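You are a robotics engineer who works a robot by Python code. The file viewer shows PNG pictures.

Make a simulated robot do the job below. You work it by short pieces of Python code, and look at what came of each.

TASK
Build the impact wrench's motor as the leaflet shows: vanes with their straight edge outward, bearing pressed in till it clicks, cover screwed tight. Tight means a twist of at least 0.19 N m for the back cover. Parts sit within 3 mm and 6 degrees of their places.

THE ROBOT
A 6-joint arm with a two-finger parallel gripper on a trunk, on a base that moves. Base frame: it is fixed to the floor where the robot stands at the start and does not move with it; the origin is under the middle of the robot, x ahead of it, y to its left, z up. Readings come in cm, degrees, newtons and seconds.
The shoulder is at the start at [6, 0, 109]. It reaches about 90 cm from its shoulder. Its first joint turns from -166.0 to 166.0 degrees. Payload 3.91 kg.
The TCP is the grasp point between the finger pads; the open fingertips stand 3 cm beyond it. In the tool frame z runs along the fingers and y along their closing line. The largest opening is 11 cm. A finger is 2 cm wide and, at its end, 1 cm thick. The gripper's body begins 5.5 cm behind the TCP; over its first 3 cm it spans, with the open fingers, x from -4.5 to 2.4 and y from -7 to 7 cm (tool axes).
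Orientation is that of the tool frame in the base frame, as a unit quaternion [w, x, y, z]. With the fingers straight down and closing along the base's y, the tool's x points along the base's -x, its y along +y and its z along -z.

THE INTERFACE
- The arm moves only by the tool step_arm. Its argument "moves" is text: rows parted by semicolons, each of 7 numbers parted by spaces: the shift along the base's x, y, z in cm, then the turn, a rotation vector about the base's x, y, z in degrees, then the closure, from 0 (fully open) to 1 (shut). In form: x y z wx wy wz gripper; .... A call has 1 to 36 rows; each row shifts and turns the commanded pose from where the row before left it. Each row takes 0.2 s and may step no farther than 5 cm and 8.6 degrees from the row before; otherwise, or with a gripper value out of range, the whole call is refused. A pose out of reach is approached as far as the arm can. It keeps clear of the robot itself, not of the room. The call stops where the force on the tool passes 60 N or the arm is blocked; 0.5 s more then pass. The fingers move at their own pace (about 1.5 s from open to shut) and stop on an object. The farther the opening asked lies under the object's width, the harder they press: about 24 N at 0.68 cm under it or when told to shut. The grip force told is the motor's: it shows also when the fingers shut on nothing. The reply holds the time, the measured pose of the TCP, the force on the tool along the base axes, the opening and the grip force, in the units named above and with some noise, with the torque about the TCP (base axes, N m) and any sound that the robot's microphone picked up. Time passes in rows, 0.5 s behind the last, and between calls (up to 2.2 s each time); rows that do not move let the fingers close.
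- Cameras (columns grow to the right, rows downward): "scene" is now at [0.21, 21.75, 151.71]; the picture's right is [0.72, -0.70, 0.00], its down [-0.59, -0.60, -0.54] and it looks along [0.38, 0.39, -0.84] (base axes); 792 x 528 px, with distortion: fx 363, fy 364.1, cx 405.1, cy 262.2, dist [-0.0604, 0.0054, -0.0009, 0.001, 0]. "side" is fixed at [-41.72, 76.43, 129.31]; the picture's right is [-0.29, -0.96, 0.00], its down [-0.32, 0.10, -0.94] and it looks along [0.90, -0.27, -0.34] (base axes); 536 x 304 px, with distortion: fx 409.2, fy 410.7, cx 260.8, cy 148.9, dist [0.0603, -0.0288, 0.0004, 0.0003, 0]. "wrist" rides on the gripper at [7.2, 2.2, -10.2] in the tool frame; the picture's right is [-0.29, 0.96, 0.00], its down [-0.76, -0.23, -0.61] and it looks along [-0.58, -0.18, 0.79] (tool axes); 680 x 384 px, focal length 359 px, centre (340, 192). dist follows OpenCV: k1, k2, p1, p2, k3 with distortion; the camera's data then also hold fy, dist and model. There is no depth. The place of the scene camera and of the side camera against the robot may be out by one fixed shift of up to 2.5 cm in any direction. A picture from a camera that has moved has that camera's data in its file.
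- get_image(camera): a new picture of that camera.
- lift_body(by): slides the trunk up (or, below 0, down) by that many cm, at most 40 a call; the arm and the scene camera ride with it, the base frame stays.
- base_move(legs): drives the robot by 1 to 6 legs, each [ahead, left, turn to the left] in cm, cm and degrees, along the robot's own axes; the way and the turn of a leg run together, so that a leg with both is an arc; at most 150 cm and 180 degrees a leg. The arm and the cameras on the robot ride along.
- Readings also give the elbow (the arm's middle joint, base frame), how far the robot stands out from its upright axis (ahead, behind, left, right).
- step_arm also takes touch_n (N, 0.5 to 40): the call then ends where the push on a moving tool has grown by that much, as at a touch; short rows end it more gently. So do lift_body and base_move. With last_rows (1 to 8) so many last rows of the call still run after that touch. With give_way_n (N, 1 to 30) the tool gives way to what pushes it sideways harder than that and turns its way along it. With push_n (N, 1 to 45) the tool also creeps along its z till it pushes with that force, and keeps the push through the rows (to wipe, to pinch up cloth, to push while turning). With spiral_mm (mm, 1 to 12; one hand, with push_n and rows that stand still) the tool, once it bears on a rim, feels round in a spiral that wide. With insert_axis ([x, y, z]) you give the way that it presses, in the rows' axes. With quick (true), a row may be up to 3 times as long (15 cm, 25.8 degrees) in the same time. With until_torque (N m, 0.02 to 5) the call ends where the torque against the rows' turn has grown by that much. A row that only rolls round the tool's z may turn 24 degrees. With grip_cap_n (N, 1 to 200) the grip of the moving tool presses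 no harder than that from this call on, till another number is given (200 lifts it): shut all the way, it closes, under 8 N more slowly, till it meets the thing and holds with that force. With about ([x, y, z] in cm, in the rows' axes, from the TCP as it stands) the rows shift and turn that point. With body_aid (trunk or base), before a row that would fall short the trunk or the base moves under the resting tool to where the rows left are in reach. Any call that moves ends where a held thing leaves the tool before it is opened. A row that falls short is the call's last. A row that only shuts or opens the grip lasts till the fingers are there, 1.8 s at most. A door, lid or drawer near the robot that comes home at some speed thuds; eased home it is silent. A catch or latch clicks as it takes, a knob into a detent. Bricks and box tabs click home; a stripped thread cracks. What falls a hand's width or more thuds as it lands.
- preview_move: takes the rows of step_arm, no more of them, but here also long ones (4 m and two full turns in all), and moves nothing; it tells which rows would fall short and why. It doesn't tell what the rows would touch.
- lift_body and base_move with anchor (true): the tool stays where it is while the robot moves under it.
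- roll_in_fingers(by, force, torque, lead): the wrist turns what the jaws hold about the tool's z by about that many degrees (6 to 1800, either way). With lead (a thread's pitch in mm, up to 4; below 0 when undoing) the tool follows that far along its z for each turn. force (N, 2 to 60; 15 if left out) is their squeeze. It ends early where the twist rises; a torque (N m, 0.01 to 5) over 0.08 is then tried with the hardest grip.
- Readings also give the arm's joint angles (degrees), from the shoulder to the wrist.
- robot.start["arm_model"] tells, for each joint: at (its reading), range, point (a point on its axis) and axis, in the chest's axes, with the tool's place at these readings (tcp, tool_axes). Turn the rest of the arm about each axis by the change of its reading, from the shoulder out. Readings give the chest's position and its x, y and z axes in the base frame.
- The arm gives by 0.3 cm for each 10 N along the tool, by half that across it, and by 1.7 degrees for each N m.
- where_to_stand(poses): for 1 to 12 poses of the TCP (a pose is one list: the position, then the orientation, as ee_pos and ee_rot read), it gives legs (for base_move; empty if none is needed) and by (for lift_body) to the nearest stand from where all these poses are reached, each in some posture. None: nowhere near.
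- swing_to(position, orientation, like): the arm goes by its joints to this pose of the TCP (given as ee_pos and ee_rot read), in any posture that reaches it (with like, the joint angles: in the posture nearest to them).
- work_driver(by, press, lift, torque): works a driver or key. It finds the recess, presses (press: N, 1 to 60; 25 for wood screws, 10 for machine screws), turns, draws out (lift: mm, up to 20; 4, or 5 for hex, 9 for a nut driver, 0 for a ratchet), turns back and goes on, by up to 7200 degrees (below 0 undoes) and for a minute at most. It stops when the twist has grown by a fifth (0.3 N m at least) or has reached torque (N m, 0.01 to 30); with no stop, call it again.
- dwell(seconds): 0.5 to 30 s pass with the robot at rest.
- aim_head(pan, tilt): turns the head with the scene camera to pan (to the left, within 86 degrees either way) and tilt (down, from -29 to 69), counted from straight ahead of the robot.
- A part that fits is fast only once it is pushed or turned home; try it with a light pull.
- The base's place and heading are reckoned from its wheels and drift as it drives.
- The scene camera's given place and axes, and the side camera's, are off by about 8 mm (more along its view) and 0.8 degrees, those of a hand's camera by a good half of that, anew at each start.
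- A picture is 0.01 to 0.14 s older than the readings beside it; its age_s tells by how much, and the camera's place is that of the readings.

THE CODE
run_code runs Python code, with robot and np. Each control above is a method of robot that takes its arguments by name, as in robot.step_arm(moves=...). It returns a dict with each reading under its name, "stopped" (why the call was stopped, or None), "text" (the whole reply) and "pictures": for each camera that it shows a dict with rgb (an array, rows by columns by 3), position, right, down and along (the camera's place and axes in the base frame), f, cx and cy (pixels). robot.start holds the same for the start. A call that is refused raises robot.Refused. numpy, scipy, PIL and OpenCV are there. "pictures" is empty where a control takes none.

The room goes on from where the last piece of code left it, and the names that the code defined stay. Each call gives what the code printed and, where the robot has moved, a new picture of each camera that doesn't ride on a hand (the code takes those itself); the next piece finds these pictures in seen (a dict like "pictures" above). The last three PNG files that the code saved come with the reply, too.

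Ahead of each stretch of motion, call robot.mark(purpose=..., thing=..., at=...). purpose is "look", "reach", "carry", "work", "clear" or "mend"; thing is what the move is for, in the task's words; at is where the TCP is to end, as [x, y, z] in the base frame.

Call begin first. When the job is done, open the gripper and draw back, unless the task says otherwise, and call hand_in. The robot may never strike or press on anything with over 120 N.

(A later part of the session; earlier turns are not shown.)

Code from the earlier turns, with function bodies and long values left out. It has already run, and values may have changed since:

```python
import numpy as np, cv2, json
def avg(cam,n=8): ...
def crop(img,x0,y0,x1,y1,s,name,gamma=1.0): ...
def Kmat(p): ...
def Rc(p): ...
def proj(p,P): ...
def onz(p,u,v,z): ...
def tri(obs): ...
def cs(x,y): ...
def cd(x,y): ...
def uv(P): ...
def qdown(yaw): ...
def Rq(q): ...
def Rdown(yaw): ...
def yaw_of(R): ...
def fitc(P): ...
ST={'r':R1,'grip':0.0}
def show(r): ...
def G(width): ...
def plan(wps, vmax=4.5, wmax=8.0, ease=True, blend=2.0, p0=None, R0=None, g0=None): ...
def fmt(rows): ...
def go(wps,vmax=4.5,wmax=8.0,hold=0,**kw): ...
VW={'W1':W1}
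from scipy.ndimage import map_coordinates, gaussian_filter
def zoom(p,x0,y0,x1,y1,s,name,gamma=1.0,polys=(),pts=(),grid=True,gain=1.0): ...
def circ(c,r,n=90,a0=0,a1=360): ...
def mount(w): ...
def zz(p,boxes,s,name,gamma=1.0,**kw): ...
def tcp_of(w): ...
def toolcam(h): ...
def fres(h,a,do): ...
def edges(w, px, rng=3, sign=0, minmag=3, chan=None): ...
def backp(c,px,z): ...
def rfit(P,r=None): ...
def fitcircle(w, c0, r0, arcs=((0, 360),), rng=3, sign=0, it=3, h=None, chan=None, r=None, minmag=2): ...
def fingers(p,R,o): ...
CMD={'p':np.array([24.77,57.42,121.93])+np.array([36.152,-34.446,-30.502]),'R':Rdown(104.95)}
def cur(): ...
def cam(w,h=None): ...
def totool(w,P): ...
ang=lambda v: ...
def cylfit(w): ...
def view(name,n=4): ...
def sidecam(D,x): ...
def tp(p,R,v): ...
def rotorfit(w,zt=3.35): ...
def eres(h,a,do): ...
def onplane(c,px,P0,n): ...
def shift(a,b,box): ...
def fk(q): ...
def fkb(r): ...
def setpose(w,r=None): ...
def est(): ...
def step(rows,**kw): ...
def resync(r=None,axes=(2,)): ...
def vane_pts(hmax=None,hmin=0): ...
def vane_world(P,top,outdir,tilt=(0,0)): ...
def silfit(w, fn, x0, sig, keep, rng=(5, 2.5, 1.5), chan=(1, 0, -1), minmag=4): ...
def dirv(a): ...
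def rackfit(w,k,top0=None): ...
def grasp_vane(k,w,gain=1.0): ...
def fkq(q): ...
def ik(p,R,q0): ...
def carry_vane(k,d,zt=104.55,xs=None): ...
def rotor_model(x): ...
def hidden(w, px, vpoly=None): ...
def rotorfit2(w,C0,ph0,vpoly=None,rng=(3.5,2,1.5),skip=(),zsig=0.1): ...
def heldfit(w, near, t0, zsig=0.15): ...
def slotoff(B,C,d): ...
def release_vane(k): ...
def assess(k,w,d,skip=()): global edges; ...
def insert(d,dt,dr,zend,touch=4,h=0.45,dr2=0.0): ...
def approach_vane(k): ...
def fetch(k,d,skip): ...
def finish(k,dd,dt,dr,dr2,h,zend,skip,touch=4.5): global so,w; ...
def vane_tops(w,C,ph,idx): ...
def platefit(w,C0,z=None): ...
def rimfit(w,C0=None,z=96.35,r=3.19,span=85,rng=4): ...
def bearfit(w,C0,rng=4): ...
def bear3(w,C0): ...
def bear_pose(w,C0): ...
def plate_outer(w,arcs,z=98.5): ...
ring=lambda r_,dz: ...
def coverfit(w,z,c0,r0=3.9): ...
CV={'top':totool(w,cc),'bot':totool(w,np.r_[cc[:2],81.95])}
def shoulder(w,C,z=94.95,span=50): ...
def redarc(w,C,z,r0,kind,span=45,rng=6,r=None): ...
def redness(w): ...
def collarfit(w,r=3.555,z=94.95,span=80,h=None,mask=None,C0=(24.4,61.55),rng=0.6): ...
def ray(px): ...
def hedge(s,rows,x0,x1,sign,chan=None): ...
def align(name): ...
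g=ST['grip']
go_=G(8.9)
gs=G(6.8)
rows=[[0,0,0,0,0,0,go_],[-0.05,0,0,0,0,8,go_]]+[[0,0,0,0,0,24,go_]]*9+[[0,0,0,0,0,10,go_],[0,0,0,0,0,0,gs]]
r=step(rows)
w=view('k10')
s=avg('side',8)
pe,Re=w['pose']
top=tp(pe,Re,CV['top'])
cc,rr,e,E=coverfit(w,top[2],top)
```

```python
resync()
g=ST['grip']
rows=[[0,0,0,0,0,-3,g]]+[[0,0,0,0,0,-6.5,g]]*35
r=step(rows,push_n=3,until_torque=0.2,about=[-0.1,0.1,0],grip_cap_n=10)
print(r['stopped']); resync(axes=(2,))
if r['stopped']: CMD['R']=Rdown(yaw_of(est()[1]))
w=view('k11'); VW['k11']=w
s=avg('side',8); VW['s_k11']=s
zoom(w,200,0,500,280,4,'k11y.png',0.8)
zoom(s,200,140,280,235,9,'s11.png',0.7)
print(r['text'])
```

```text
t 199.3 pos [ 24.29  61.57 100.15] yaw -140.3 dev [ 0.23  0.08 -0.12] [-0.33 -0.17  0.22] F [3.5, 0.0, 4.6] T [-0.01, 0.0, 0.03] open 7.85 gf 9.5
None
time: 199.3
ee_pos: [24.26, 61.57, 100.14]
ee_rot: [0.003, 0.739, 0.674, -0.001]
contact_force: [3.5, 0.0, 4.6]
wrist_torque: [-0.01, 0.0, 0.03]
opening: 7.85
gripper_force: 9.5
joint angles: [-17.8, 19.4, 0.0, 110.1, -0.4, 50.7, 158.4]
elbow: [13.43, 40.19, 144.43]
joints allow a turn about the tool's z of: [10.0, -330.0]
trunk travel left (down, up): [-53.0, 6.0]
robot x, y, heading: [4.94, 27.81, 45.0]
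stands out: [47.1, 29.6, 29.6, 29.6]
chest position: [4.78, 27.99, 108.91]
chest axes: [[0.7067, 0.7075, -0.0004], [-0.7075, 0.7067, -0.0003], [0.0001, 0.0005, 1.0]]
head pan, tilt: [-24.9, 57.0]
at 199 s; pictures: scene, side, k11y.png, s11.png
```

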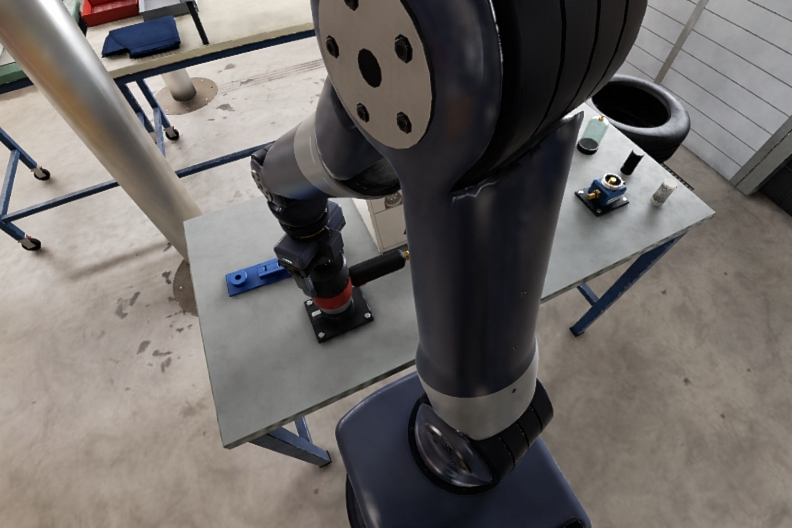

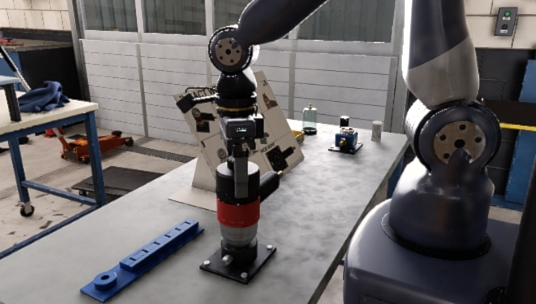

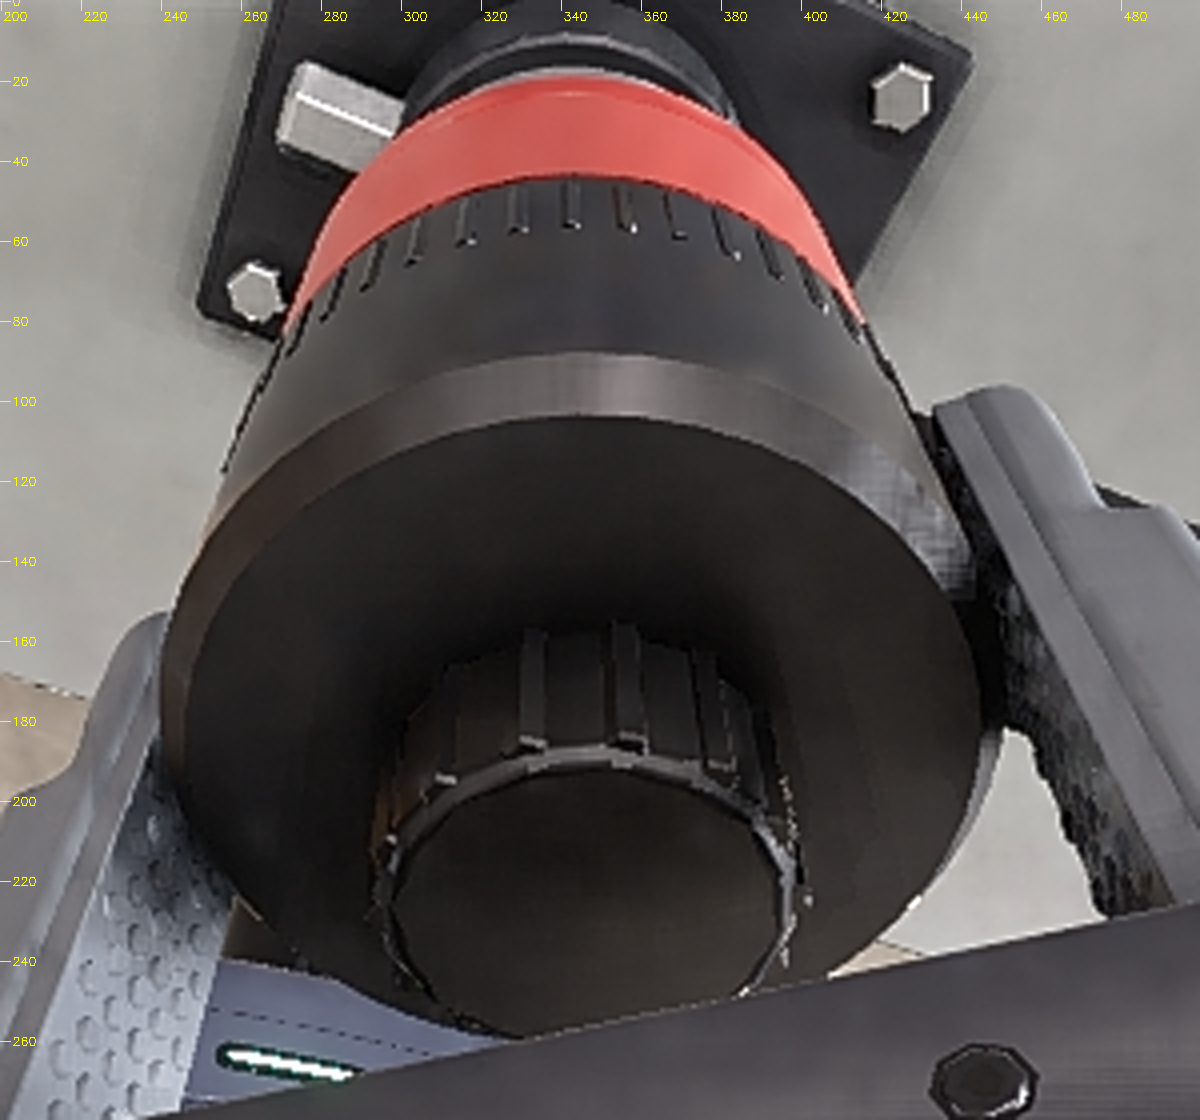

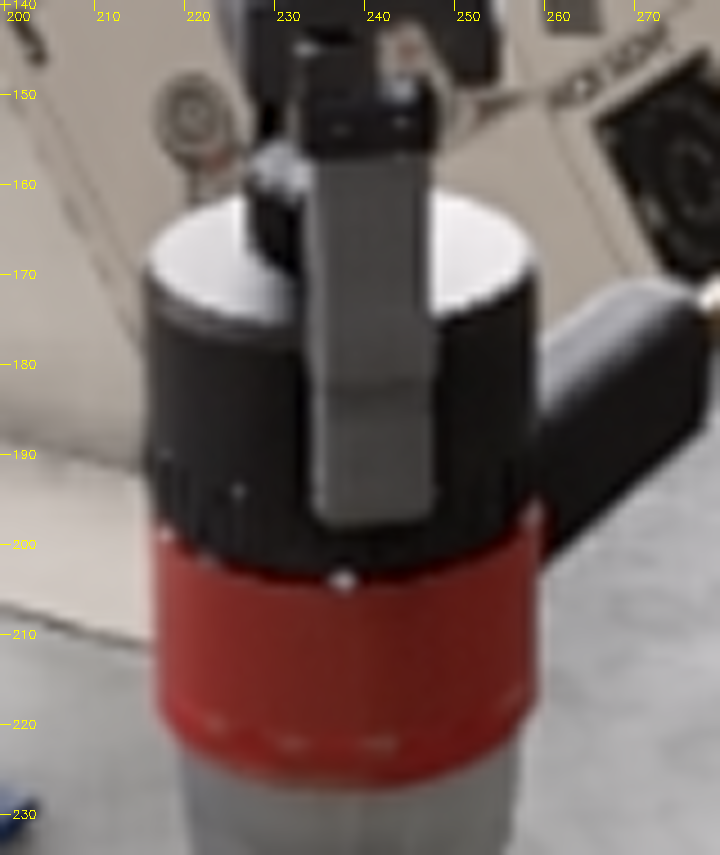

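```python
def vedge(s,cols,y0,y1,sign,chan=None):
    g=s['f32'].mean(2) if chan is None else s['f32']@np.array(chan,np.float32); out=[]
    for x in cols:
        ys=np.arange(y0,y1,0.05); v=map_coordinates(g,[ys,np.full(len(ys),x)],order=3); d=np.gradient(v)*sign; out.append(ys[np.argmax(d)])
    return np.round(out,2)
for k in ('s_k8','s_k9','s_k10','s_k11'):
    s=VW[k]; print(k,'top near edge',vedge(s,range(222,232,1),168,179,-1).mean().round(2),'knob edge',vedge(s,range(228,233),156,164,-1).mean().round(2))
for k in ('k7','k8','k9','k10','k11'):
    w=VW[k]; a=w['f32']; y0=32 if k in('k7','k8','k9') else 38
    print(k,np.round(a[y0:y0+10,346:356,0].mean(1)).astype(int),np.round((a[y0:y0+10,346:356,0]-a[y0:y0+10,346:356,1]).mean(1)).astype(int))
w=VW['k11']; pe,Re=w['pose']
for dz in (0.24,0.12,0.0):
    top=tp(pe,Re,[-0.15,0,dz]); cc,rr,e,E=coverfit(w,top[2],top); print(totool(w,cc).round(3),round(rr,3),cc.round(2))
```

```text
s_k8 top near edge 173.82 knob edge 159.27
s_k9 top near edge 174.01 knob edge 159.16
s_k10 top near edge 173.99 knob edge 159.07
s_k11 top near edge 174.63 knob edge 159.85
k7 [223 223 224 227 211 168 124  93  74  65] [132 133 133 134 131 116  85  45  16   6]
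k8 [189 192 194 200 122  61  57  61  49  46] [114 116 117 110  90  60  33  13   4   2]
k9 [198 198 198 202 192 114  83  75  57  52] [118 117 117 116 108  84  50  21   6   3]
k10 [177 182 184 195 171 104  78  67  53  52] [112 115 117 117 108  81  44  16   4   1]
k11 [200 200 200 200 200 167  86  58  47  43] [126 126 126 126 121  99  59  23   6   4]
[-0.268 -0.041  0.241] 3.967 [24.23 61.3  99.91]
[-0.181 -0.018  0.12 ] 3.924 [ 24.26  61.39 100.03]
[-0.092  0.006 -0.   ] 3.88 [ 24.29  61.47 100.15]
at 199 s; pictures: none, as the robot has not moved
```

```python
go_=G(8.9); gs=G(6.8)
CMD['R']=Rdown(-140.5)
rows=[[0,0,0,0,0,0,go_],[0.04,-0.15,0.2,0,0,8,go_]]+[[0,0,0,0,0,24,go_]]*12+[[0,0,0,0,0,12,go_],[0,0,0,0,0,0,gs]]
r=step(rows)
w=view('k12'); VW['k12']=w
pe,Re=w['pose']
for dz in (0.24,0.12,0.0):
    top=tp(pe,Re,[-0.05,0,dz]); cc,rr,e,E=coverfit(w,top[2],top); print(totool(w,cc).round(3),round(rr,3),cc.round(2))
zoom(w,200,0,500,280,4,'k12y.png',0.8,pts=E)
```

```text
t 204.1 pos [ 24.33  61.45 100.23] yaw 167.9 dev [ 0.23  0.11 -0.12] [-0.14 -0.05  0.36] F [-0.9, 0.9, 0.9] T [-0.01, 0.02, 0.04] open 7.81 gf 7.7
[-0.058 -0.027  0.24 ] 3.942 [24.27 61.44 99.99]
[ 0.027 -0.004  0.12 ] 3.899 [ 24.36  61.47 100.11]
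[ 0.113  0.021 -0.   ] 3.855 [ 24.44  61.5  100.23]
at 204 s; pictures: scene, side, k12y.png
```

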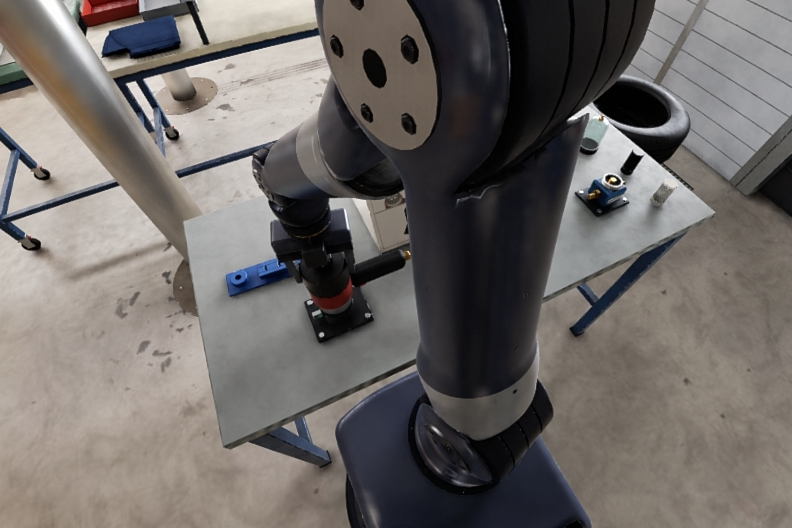

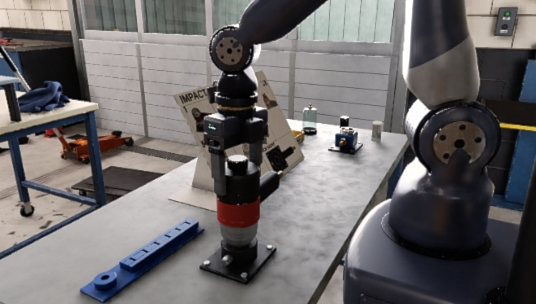

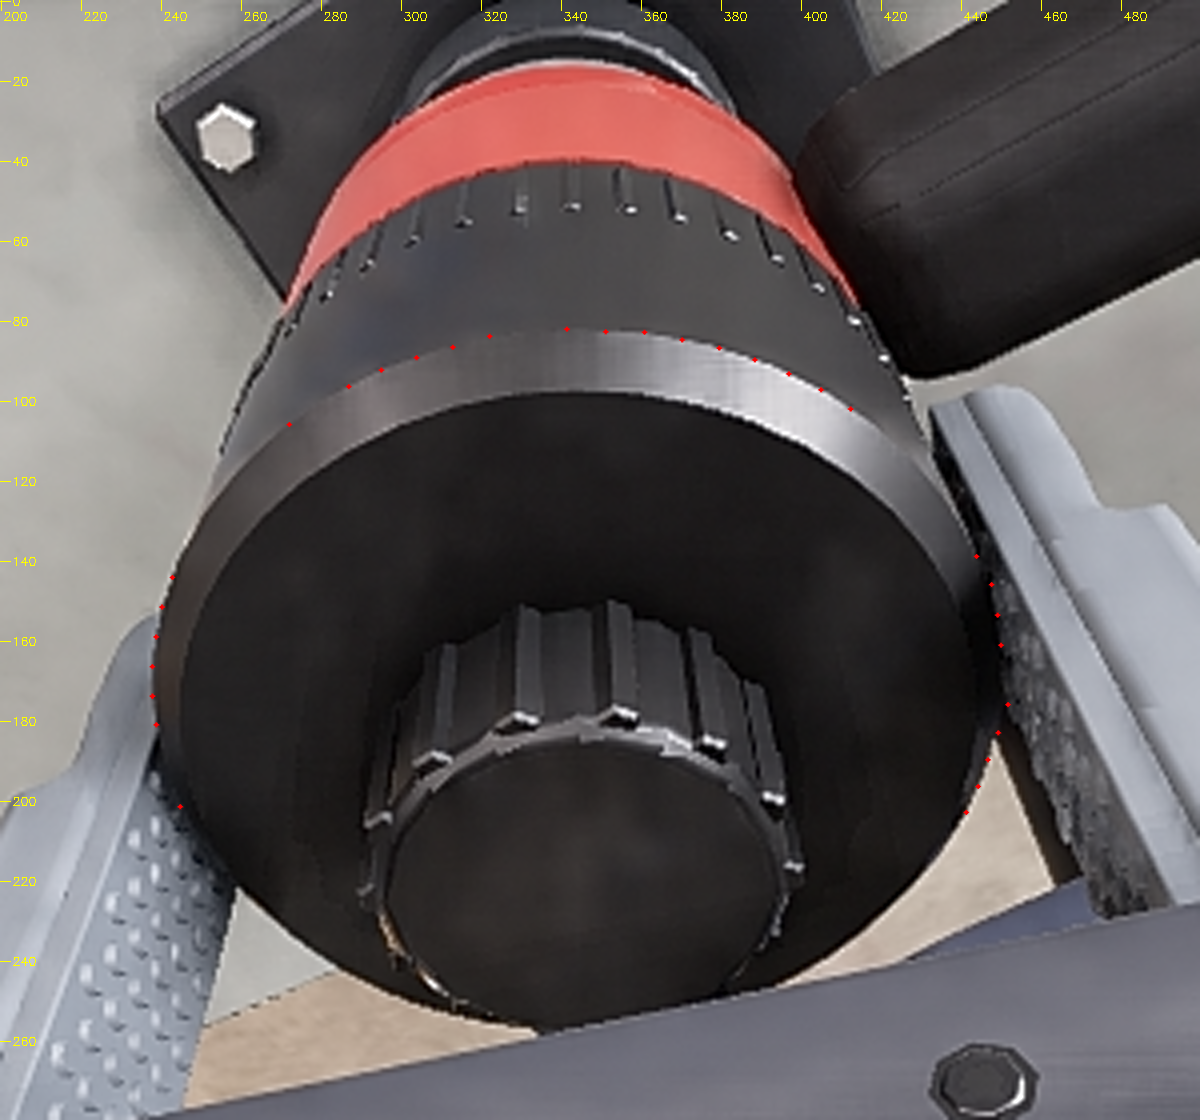

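```python
resync()
g=ST['grip']
rows=[[0,0,0,0,0,-4,g]]+[[0,0,0,0,0,-8,g]]*35
r=step(rows,push_n=3,until_torque=0.16)
print(r['stopped']); resync(axes=(2,))
if r['stopped']: CMD['R']=Rdown(yaw_of(est()[1]))
w=view('k13'); VW['k13']=w
s=avg('side',8); VW['s_k13']=s
zoom(w,200,0,500,280,4,'k13y.png',0.8)
zoom(s,200,140,280,235,9,'s13.png',0.7)
print(r['text'])
```

```text
t 211.7 pos [ 24.32  61.48 100.08] yaw -116.1 dev [ 0.22  0.14 -0.15] [-0.09 -0.18  0.37] F [-0.1, 0.2, 4.3] T [0.0, 0.03, 0.03] open 7.81 gf 7.9
None
time: 211.7
ee_pos: [24.29, 61.47, 100.07]
ee_rot: [0.002, 0.582, 0.813, 0.0]
contact_force: [-0.1, 0.2, 4.3]
wrist_torque: [0.0, 0.03, 0.03]
opening: 7.81
gripper_force: 7.9
joint angles: [-17.6, 19.2, 0.0, 110.5, -0.2, 50.3, 134.0]
elbow: [13.36, 40.75, 144.33]
joints allow a turn about the tool's z of: [30.0, -300.0]
trunk travel left (down, up): [-53.0, 6.0]
robot x, y, heading: [4.93, 27.81, 45.0]
stands out: [45.2, 29.6, 29.6, 29.6]
chest position: [4.74, 28.01, 108.91]
chest axes: [[0.7066, 0.7076, -0.0003], [-0.7076, 0.7066, -0.0007], [-0.0003, 0.0007, 1.0]]
head pan, tilt: [-24.9, 57.0]
at 212 s; pictures: scene, side, k13y.png, s13.png
```

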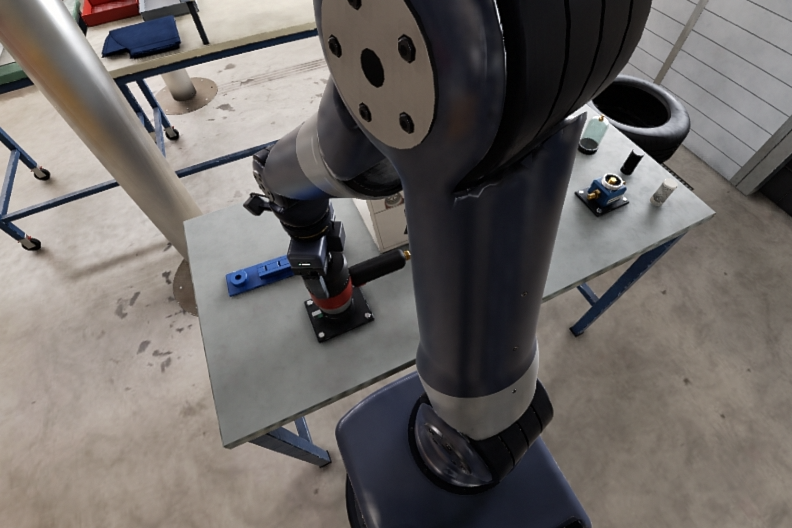

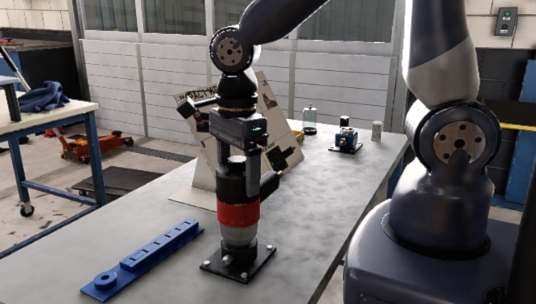

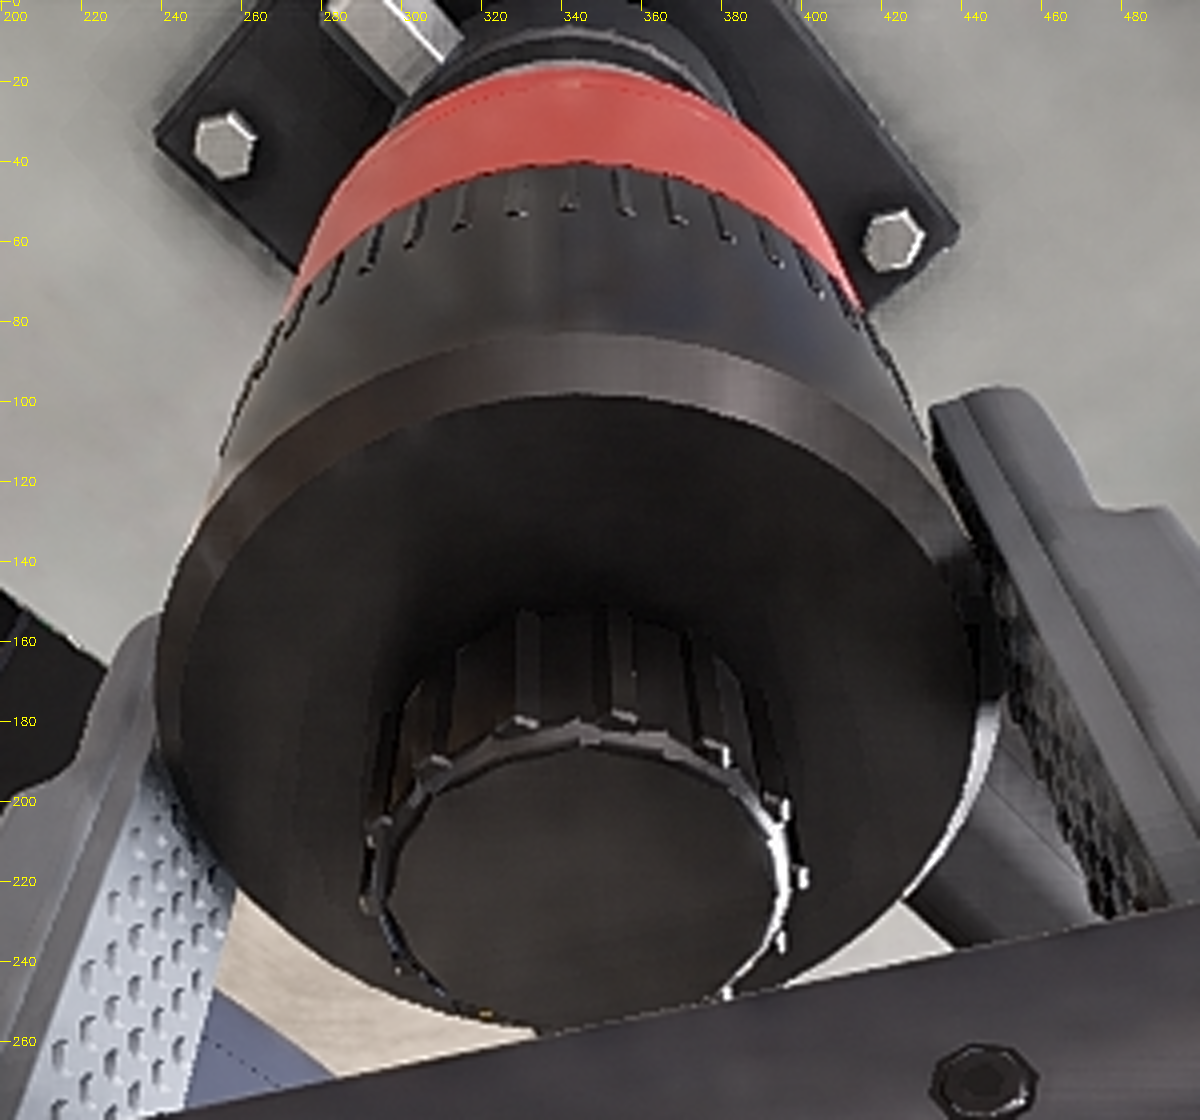

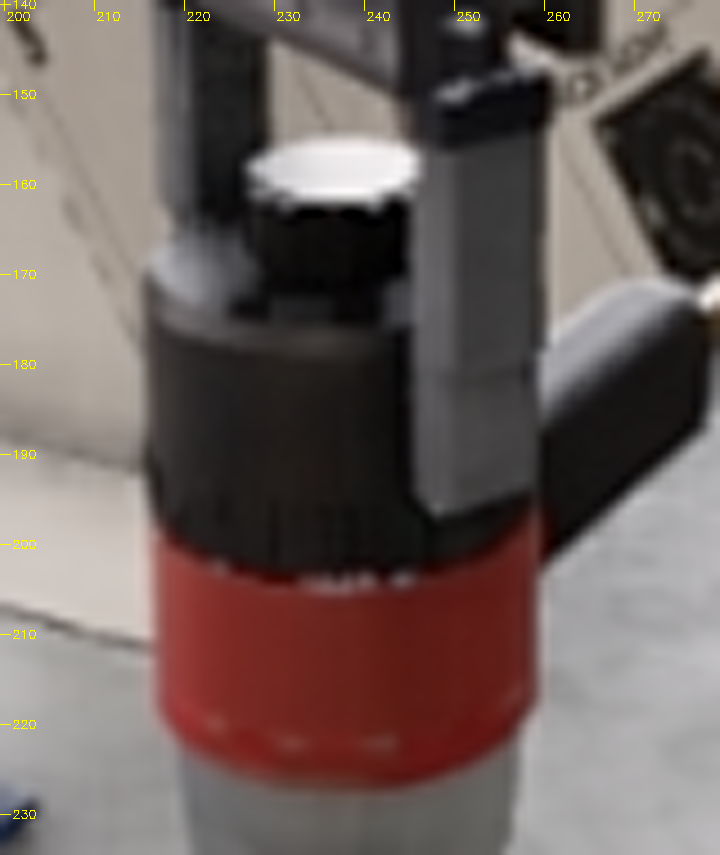

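```python
g=ST['grip']
r=step([[0,0,0,0,0,-6.4,g]]*5,push_n=3,until_torque=0.16)
print(r['stopped']); resync(axes=(2,))
if not r['stopped'] and r['wrist_torque'][2]<0.1:
    go_=G(8.9); gs=G(6.8)
    rows=[[0,0,0,0,0,0,go_],[0,0,0.2,0,0,8,go_]]+[[0,0,0,0,0,24,go_]]*9+[[0,0,0,0,0,12,go_],[0,0,0,0,0,0,gs]]
    r=step(rows)
elif r['stopped']: CMD['R']=Rdown(yaw_of(est()[1]))
w=view('k14'); VW['k14']=w
pe,Re=w['pose']
for dz in (0.24,0.12,0.0):
    top=tp(pe,Re,[-0.0,0,dz]); cc,rr,e,E=coverfit(w,top[2],top); print(totool(w,cc).round(3),round(rr,3),cc.round(2))
zoom(w,200,0,500,280,4,'k14y.png',0.8)
s=avg('side',8); VW['s_k14']=s
zoom(s,200,140,280,235,9,'s14.png',0.7)
```

```text
t 213.1 pos [ 24.3   61.45 100.1 ] yaw -148.4 dev [0.2  0.11 0.01] [-0.19 -0.15  0.11] F [-0.9, 1.6, 3.6] T [-0.01, 0.03, 0.02] open 7.8 gf 9.6
None
t 217.3 pos [ 24.46  61.44 100.21] yaw 87.5 dev [ 0.36  0.1  -0.09] [0.02 0.09 0.05] F [2.0, 1.9, 0.0] T [-0.01, 0.04, 0.0] open 7.82 gf 9.3
[-0.155 -0.009  0.24 ] 3.902 [24.36 61.56 99.97]
[-0.073  0.011  0.12 ] 3.863 [ 24.4   61.48 100.09]
[0.015 0.034 0.   ] 3.819 [ 24.44  61.4  100.21]
at 217 s; pictures: scene, side, k14y.png, s14.png
```

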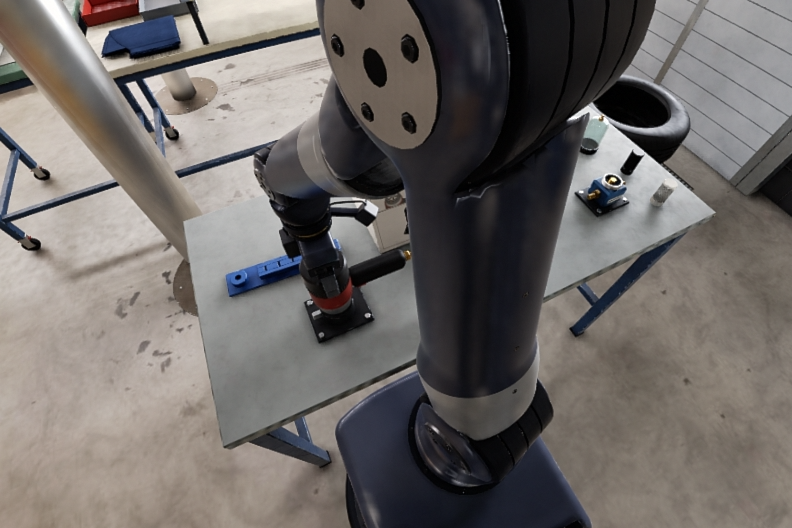

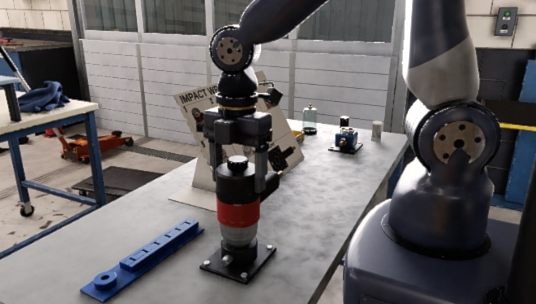

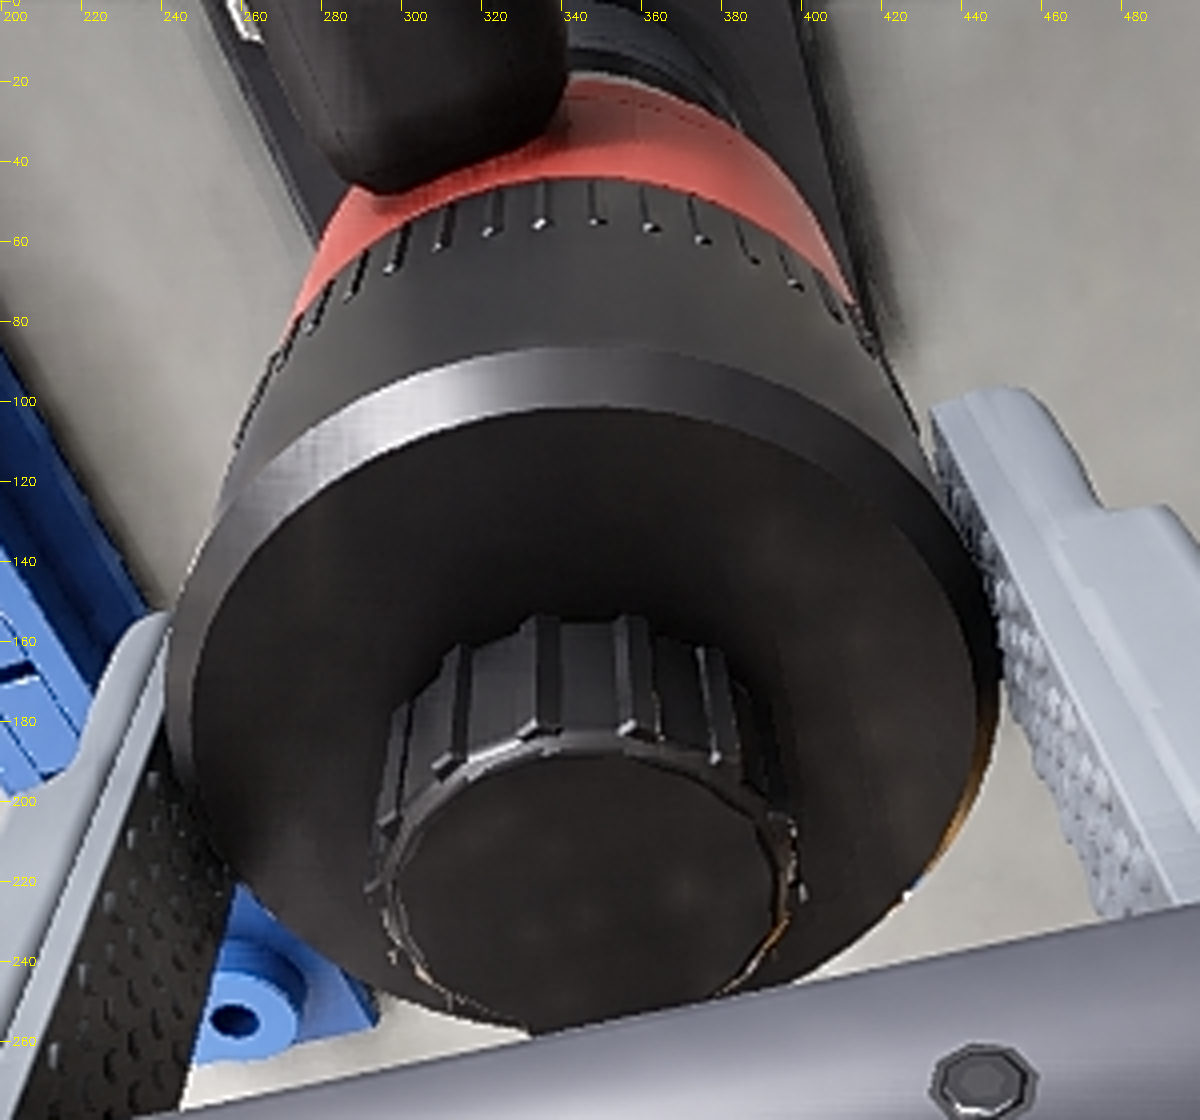

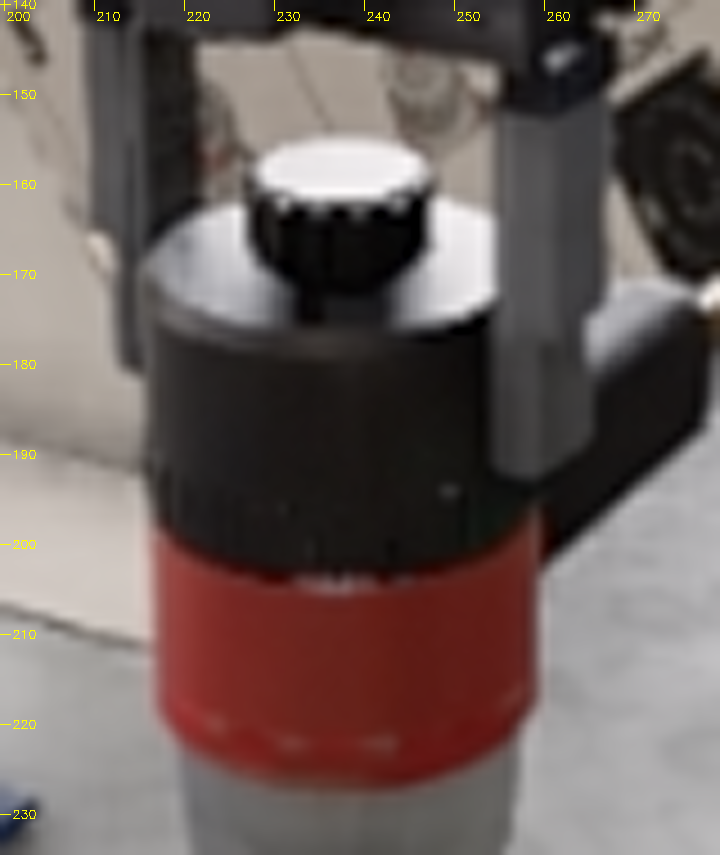

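```python
resync()
g=ST['grip']
rows=[[0.02,0.02,0,0,0,-3,g]]+[[0,0,0,0,0,-6.5,g]]*35
r=step(rows,push_n=3,until_torque=0.18,about=[-0.1,0.11,0])
print(r['stopped']); resync(axes=(2,))
if r['stopped']: CMD['R']=Rdown(yaw_of(est()[1]))
w=view('k15'); VW['k15']=w
s=avg('side',8); VW['s_k15']=s
zoom(w,200,0,500,280,4,'k15y.png',0.8)
zoom(s,200,140,280,235,9,'s15.png',0.7)
print(r['text'])
```

```text
t 224.4 pos [ 24.31  61.6  100.17] yaw -112.5 dev [ 0.19  0.24 -0.04] [-0.11 -0.07 30.47] F [1.8, -1.9, 0.8] T [0.04, -0.07, -0.2] open 7.82 gf 8.8
   > stopped in row 33: the torque grew by the amount asked; the commanded pose is now the measured one
stopped in row 33: the torque grew by the amount asked; the commanded pose is now the measured one
time: 224.4
ee_pos: [24.34, 61.72, 100.07]
ee_rot: [0.001, 0.556, 0.831, 0.0]
contact_force: [1.8, -1.9, 0.8]
wrist_torque: [0.04, -0.07, -0.2]
opening: 7.82
gripper_force: 8.8
joint angles: [-17.8, 19.3, 0.0, 110.2, -0.2, 50.5, 130.5]
elbow: [13.43, 40.46, 143.95]
joints allow a turn about the tool's z of: [40.0, -300.0]
trunk travel left (down, up): [-53.0, 6.0]
robot x, y, heading: [4.93, 27.8, 45.0]
stands out: [44.9, 29.6, 29.6, 29.6]
chest position: [4.76, 27.99, 108.9]
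chest axes: [[0.7067, 0.7076, -0.0003], [-0.7076, 0.7067, -0.0004], [-0.0001, 0.0005, 1.0]]
head pan, tilt: [-24.9, 57.0]
stopped in row 33: the torque grew by the amount asked; the commanded pose is now the measured one
at 224 s; pictures: scene, side, k15y.png, s15.png
```

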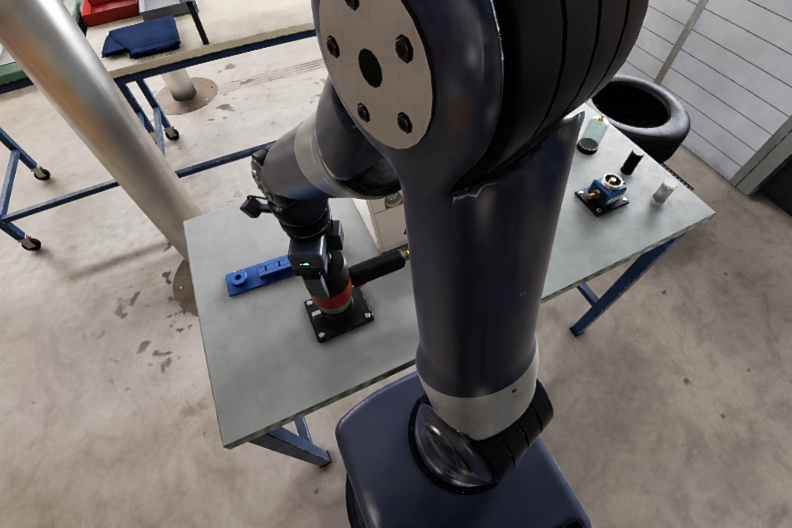

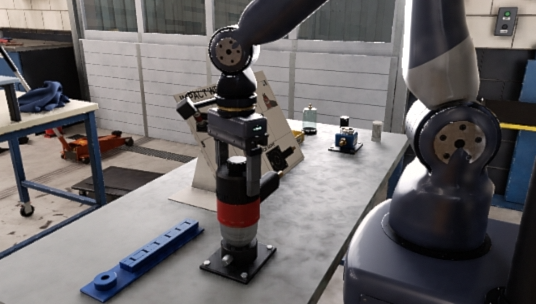

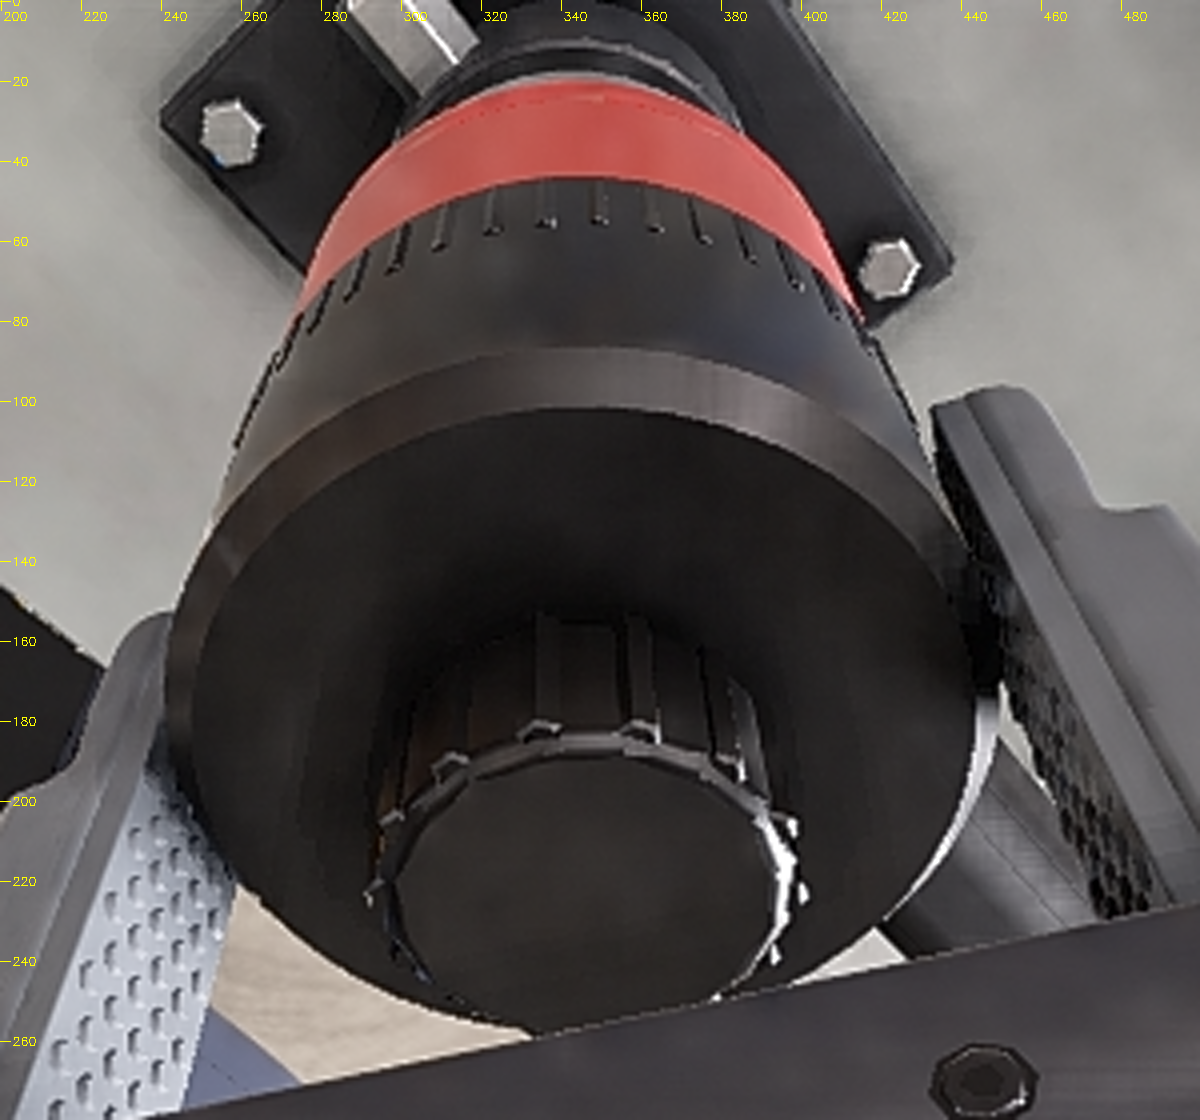

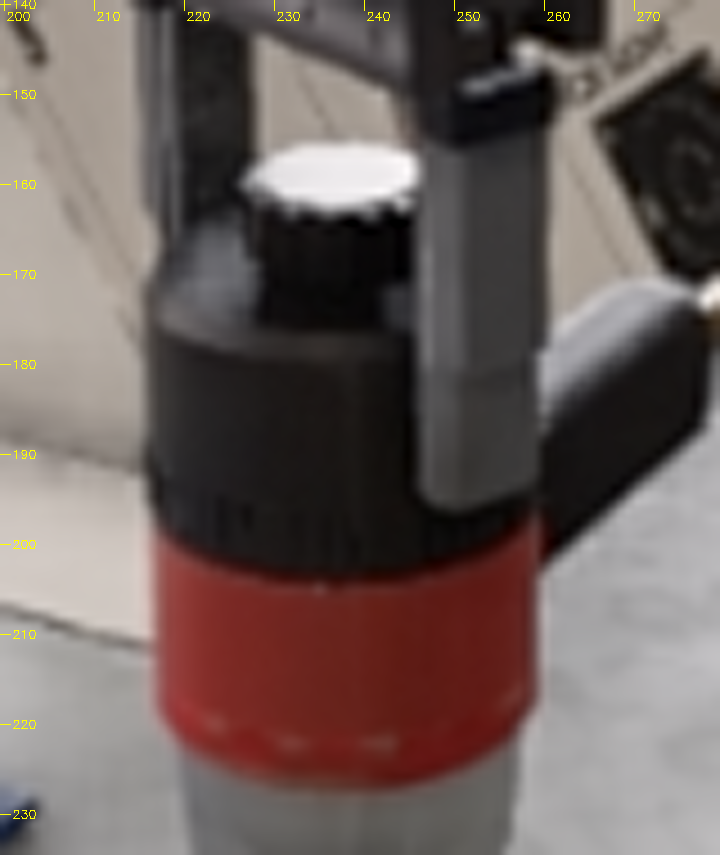

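```python
g=ST['grip']
r=step([[0,0,0,0,0,-1.3,g]]*3+[[0,0,0,0,0,0,g]])
w=view('k16'); VW['k16']=w
zoom(w,260,0,430,100,7,'k16y.png',0.8)
zoom(VW['k15'],260,0,430,100,7,'k15x.png',0.8)
```

```text
t 225.2 pos [ 24.29  61.63 100.11] yaw -115.8 dev [ 0.17  0.27 -0.07] [-0.12 -0.13  0.66] F [4.0, -2.1, 1.5] T [0.03, 0.02, 0.26] open 7.82 gf 9.5
at 225 s; pictures: scene, side, k16y.png, k15x.png
```

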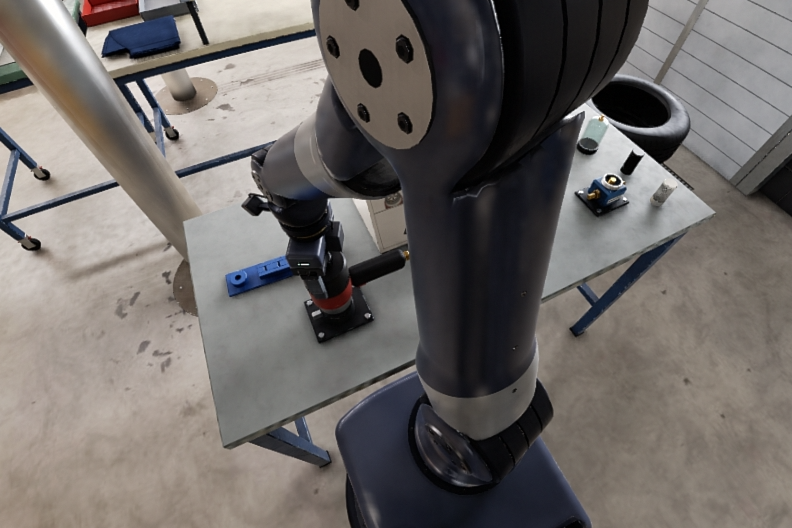

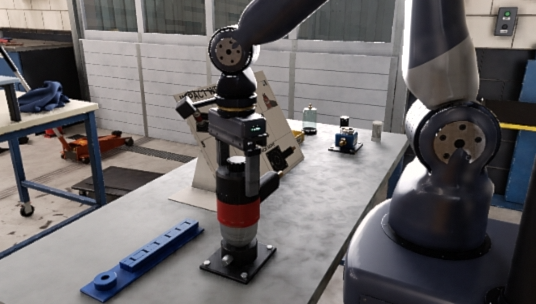

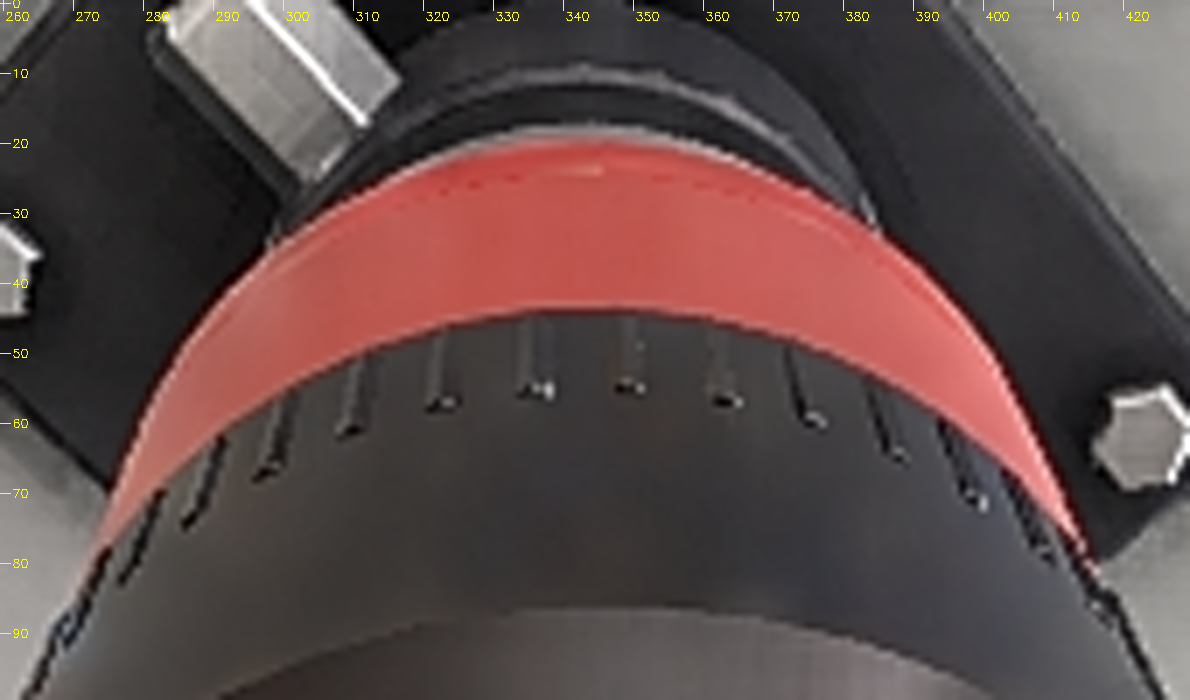

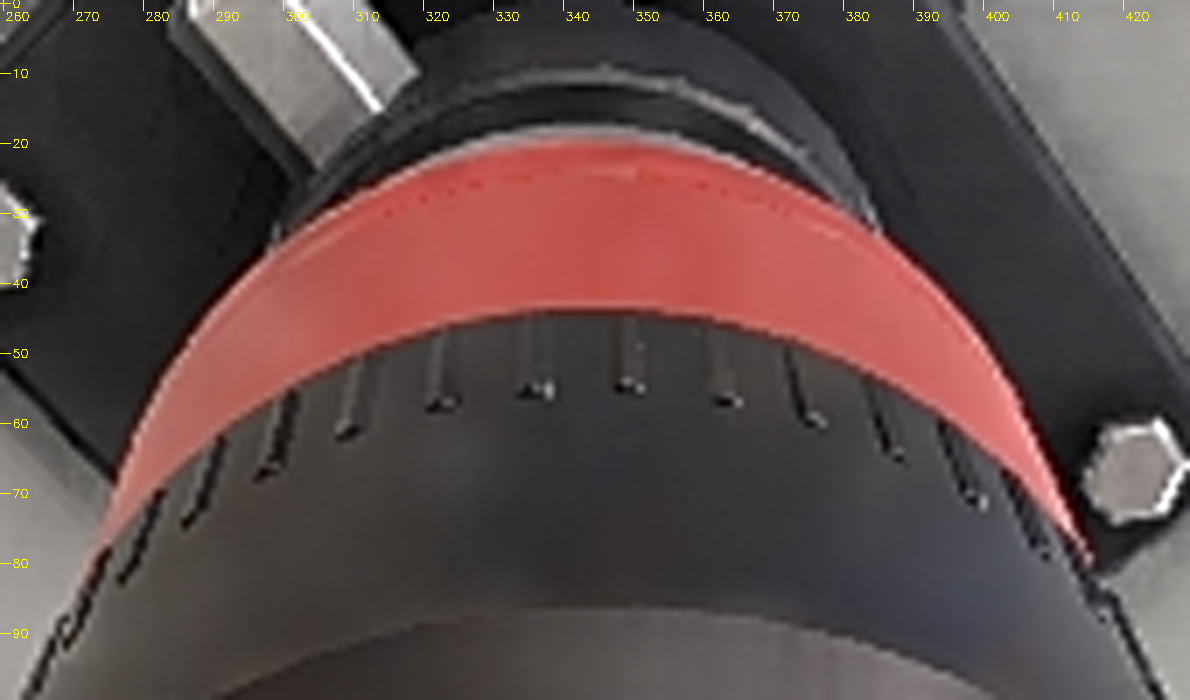

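```python
g=ST['grip']
r=step([[0,0,0,0,0,-1.25,g]]*2+[[0,0,0,0,0,0,g]])
w=view('k17'); VW['k17']=w
zoom(w,260,0,430,100,7,'k17y.png',0.8)
print(r['text'])
```

```text
t 225.9 pos [ 24.3   61.65 100.09] yaw -118.1 dev [ 0.18  0.29 -0.08] [-0.23 -0.13  0.87] F [1.6, -1.7, 1.2] T [0.02, -0.02, 0.31] open 7.82 gf 9.4
time: 225.9
ee_pos: [24.35, 61.73, 100.07]
ee_rot: [0.002, 0.596, 0.803, -0.001]
contact_force: [1.6, -1.7, 1.2]
wrist_torque: [0.02, -0.02, 0.31]
opening: 7.82
gripper_force: 9.4
joint angles: [-17.8, 19.4, 0.0, 110.2, -0.3, 50.6, 136.1]
elbow: [13.43, 40.46, 143.95]
joints allow a turn about the tool's z of: [30.0, -310.0]
trunk travel left (down, up): [-53.0, 6.0]
robot x, y, heading: [4.93, 27.8, 45.0]
stands out: [45.5, 29.6, 29.6, 29.6]
chest position: [4.77, 27.99, 108.9]
chest axes: [[0.7066, 0.7076, -0.0003], [-0.7076, 0.7066, -0.0004], [-0.0001, 0.0005, 1.0]]
head pan, tilt: [-24.9, 57.0]
at 226 s; pictures: scene, side, k17y.png
```

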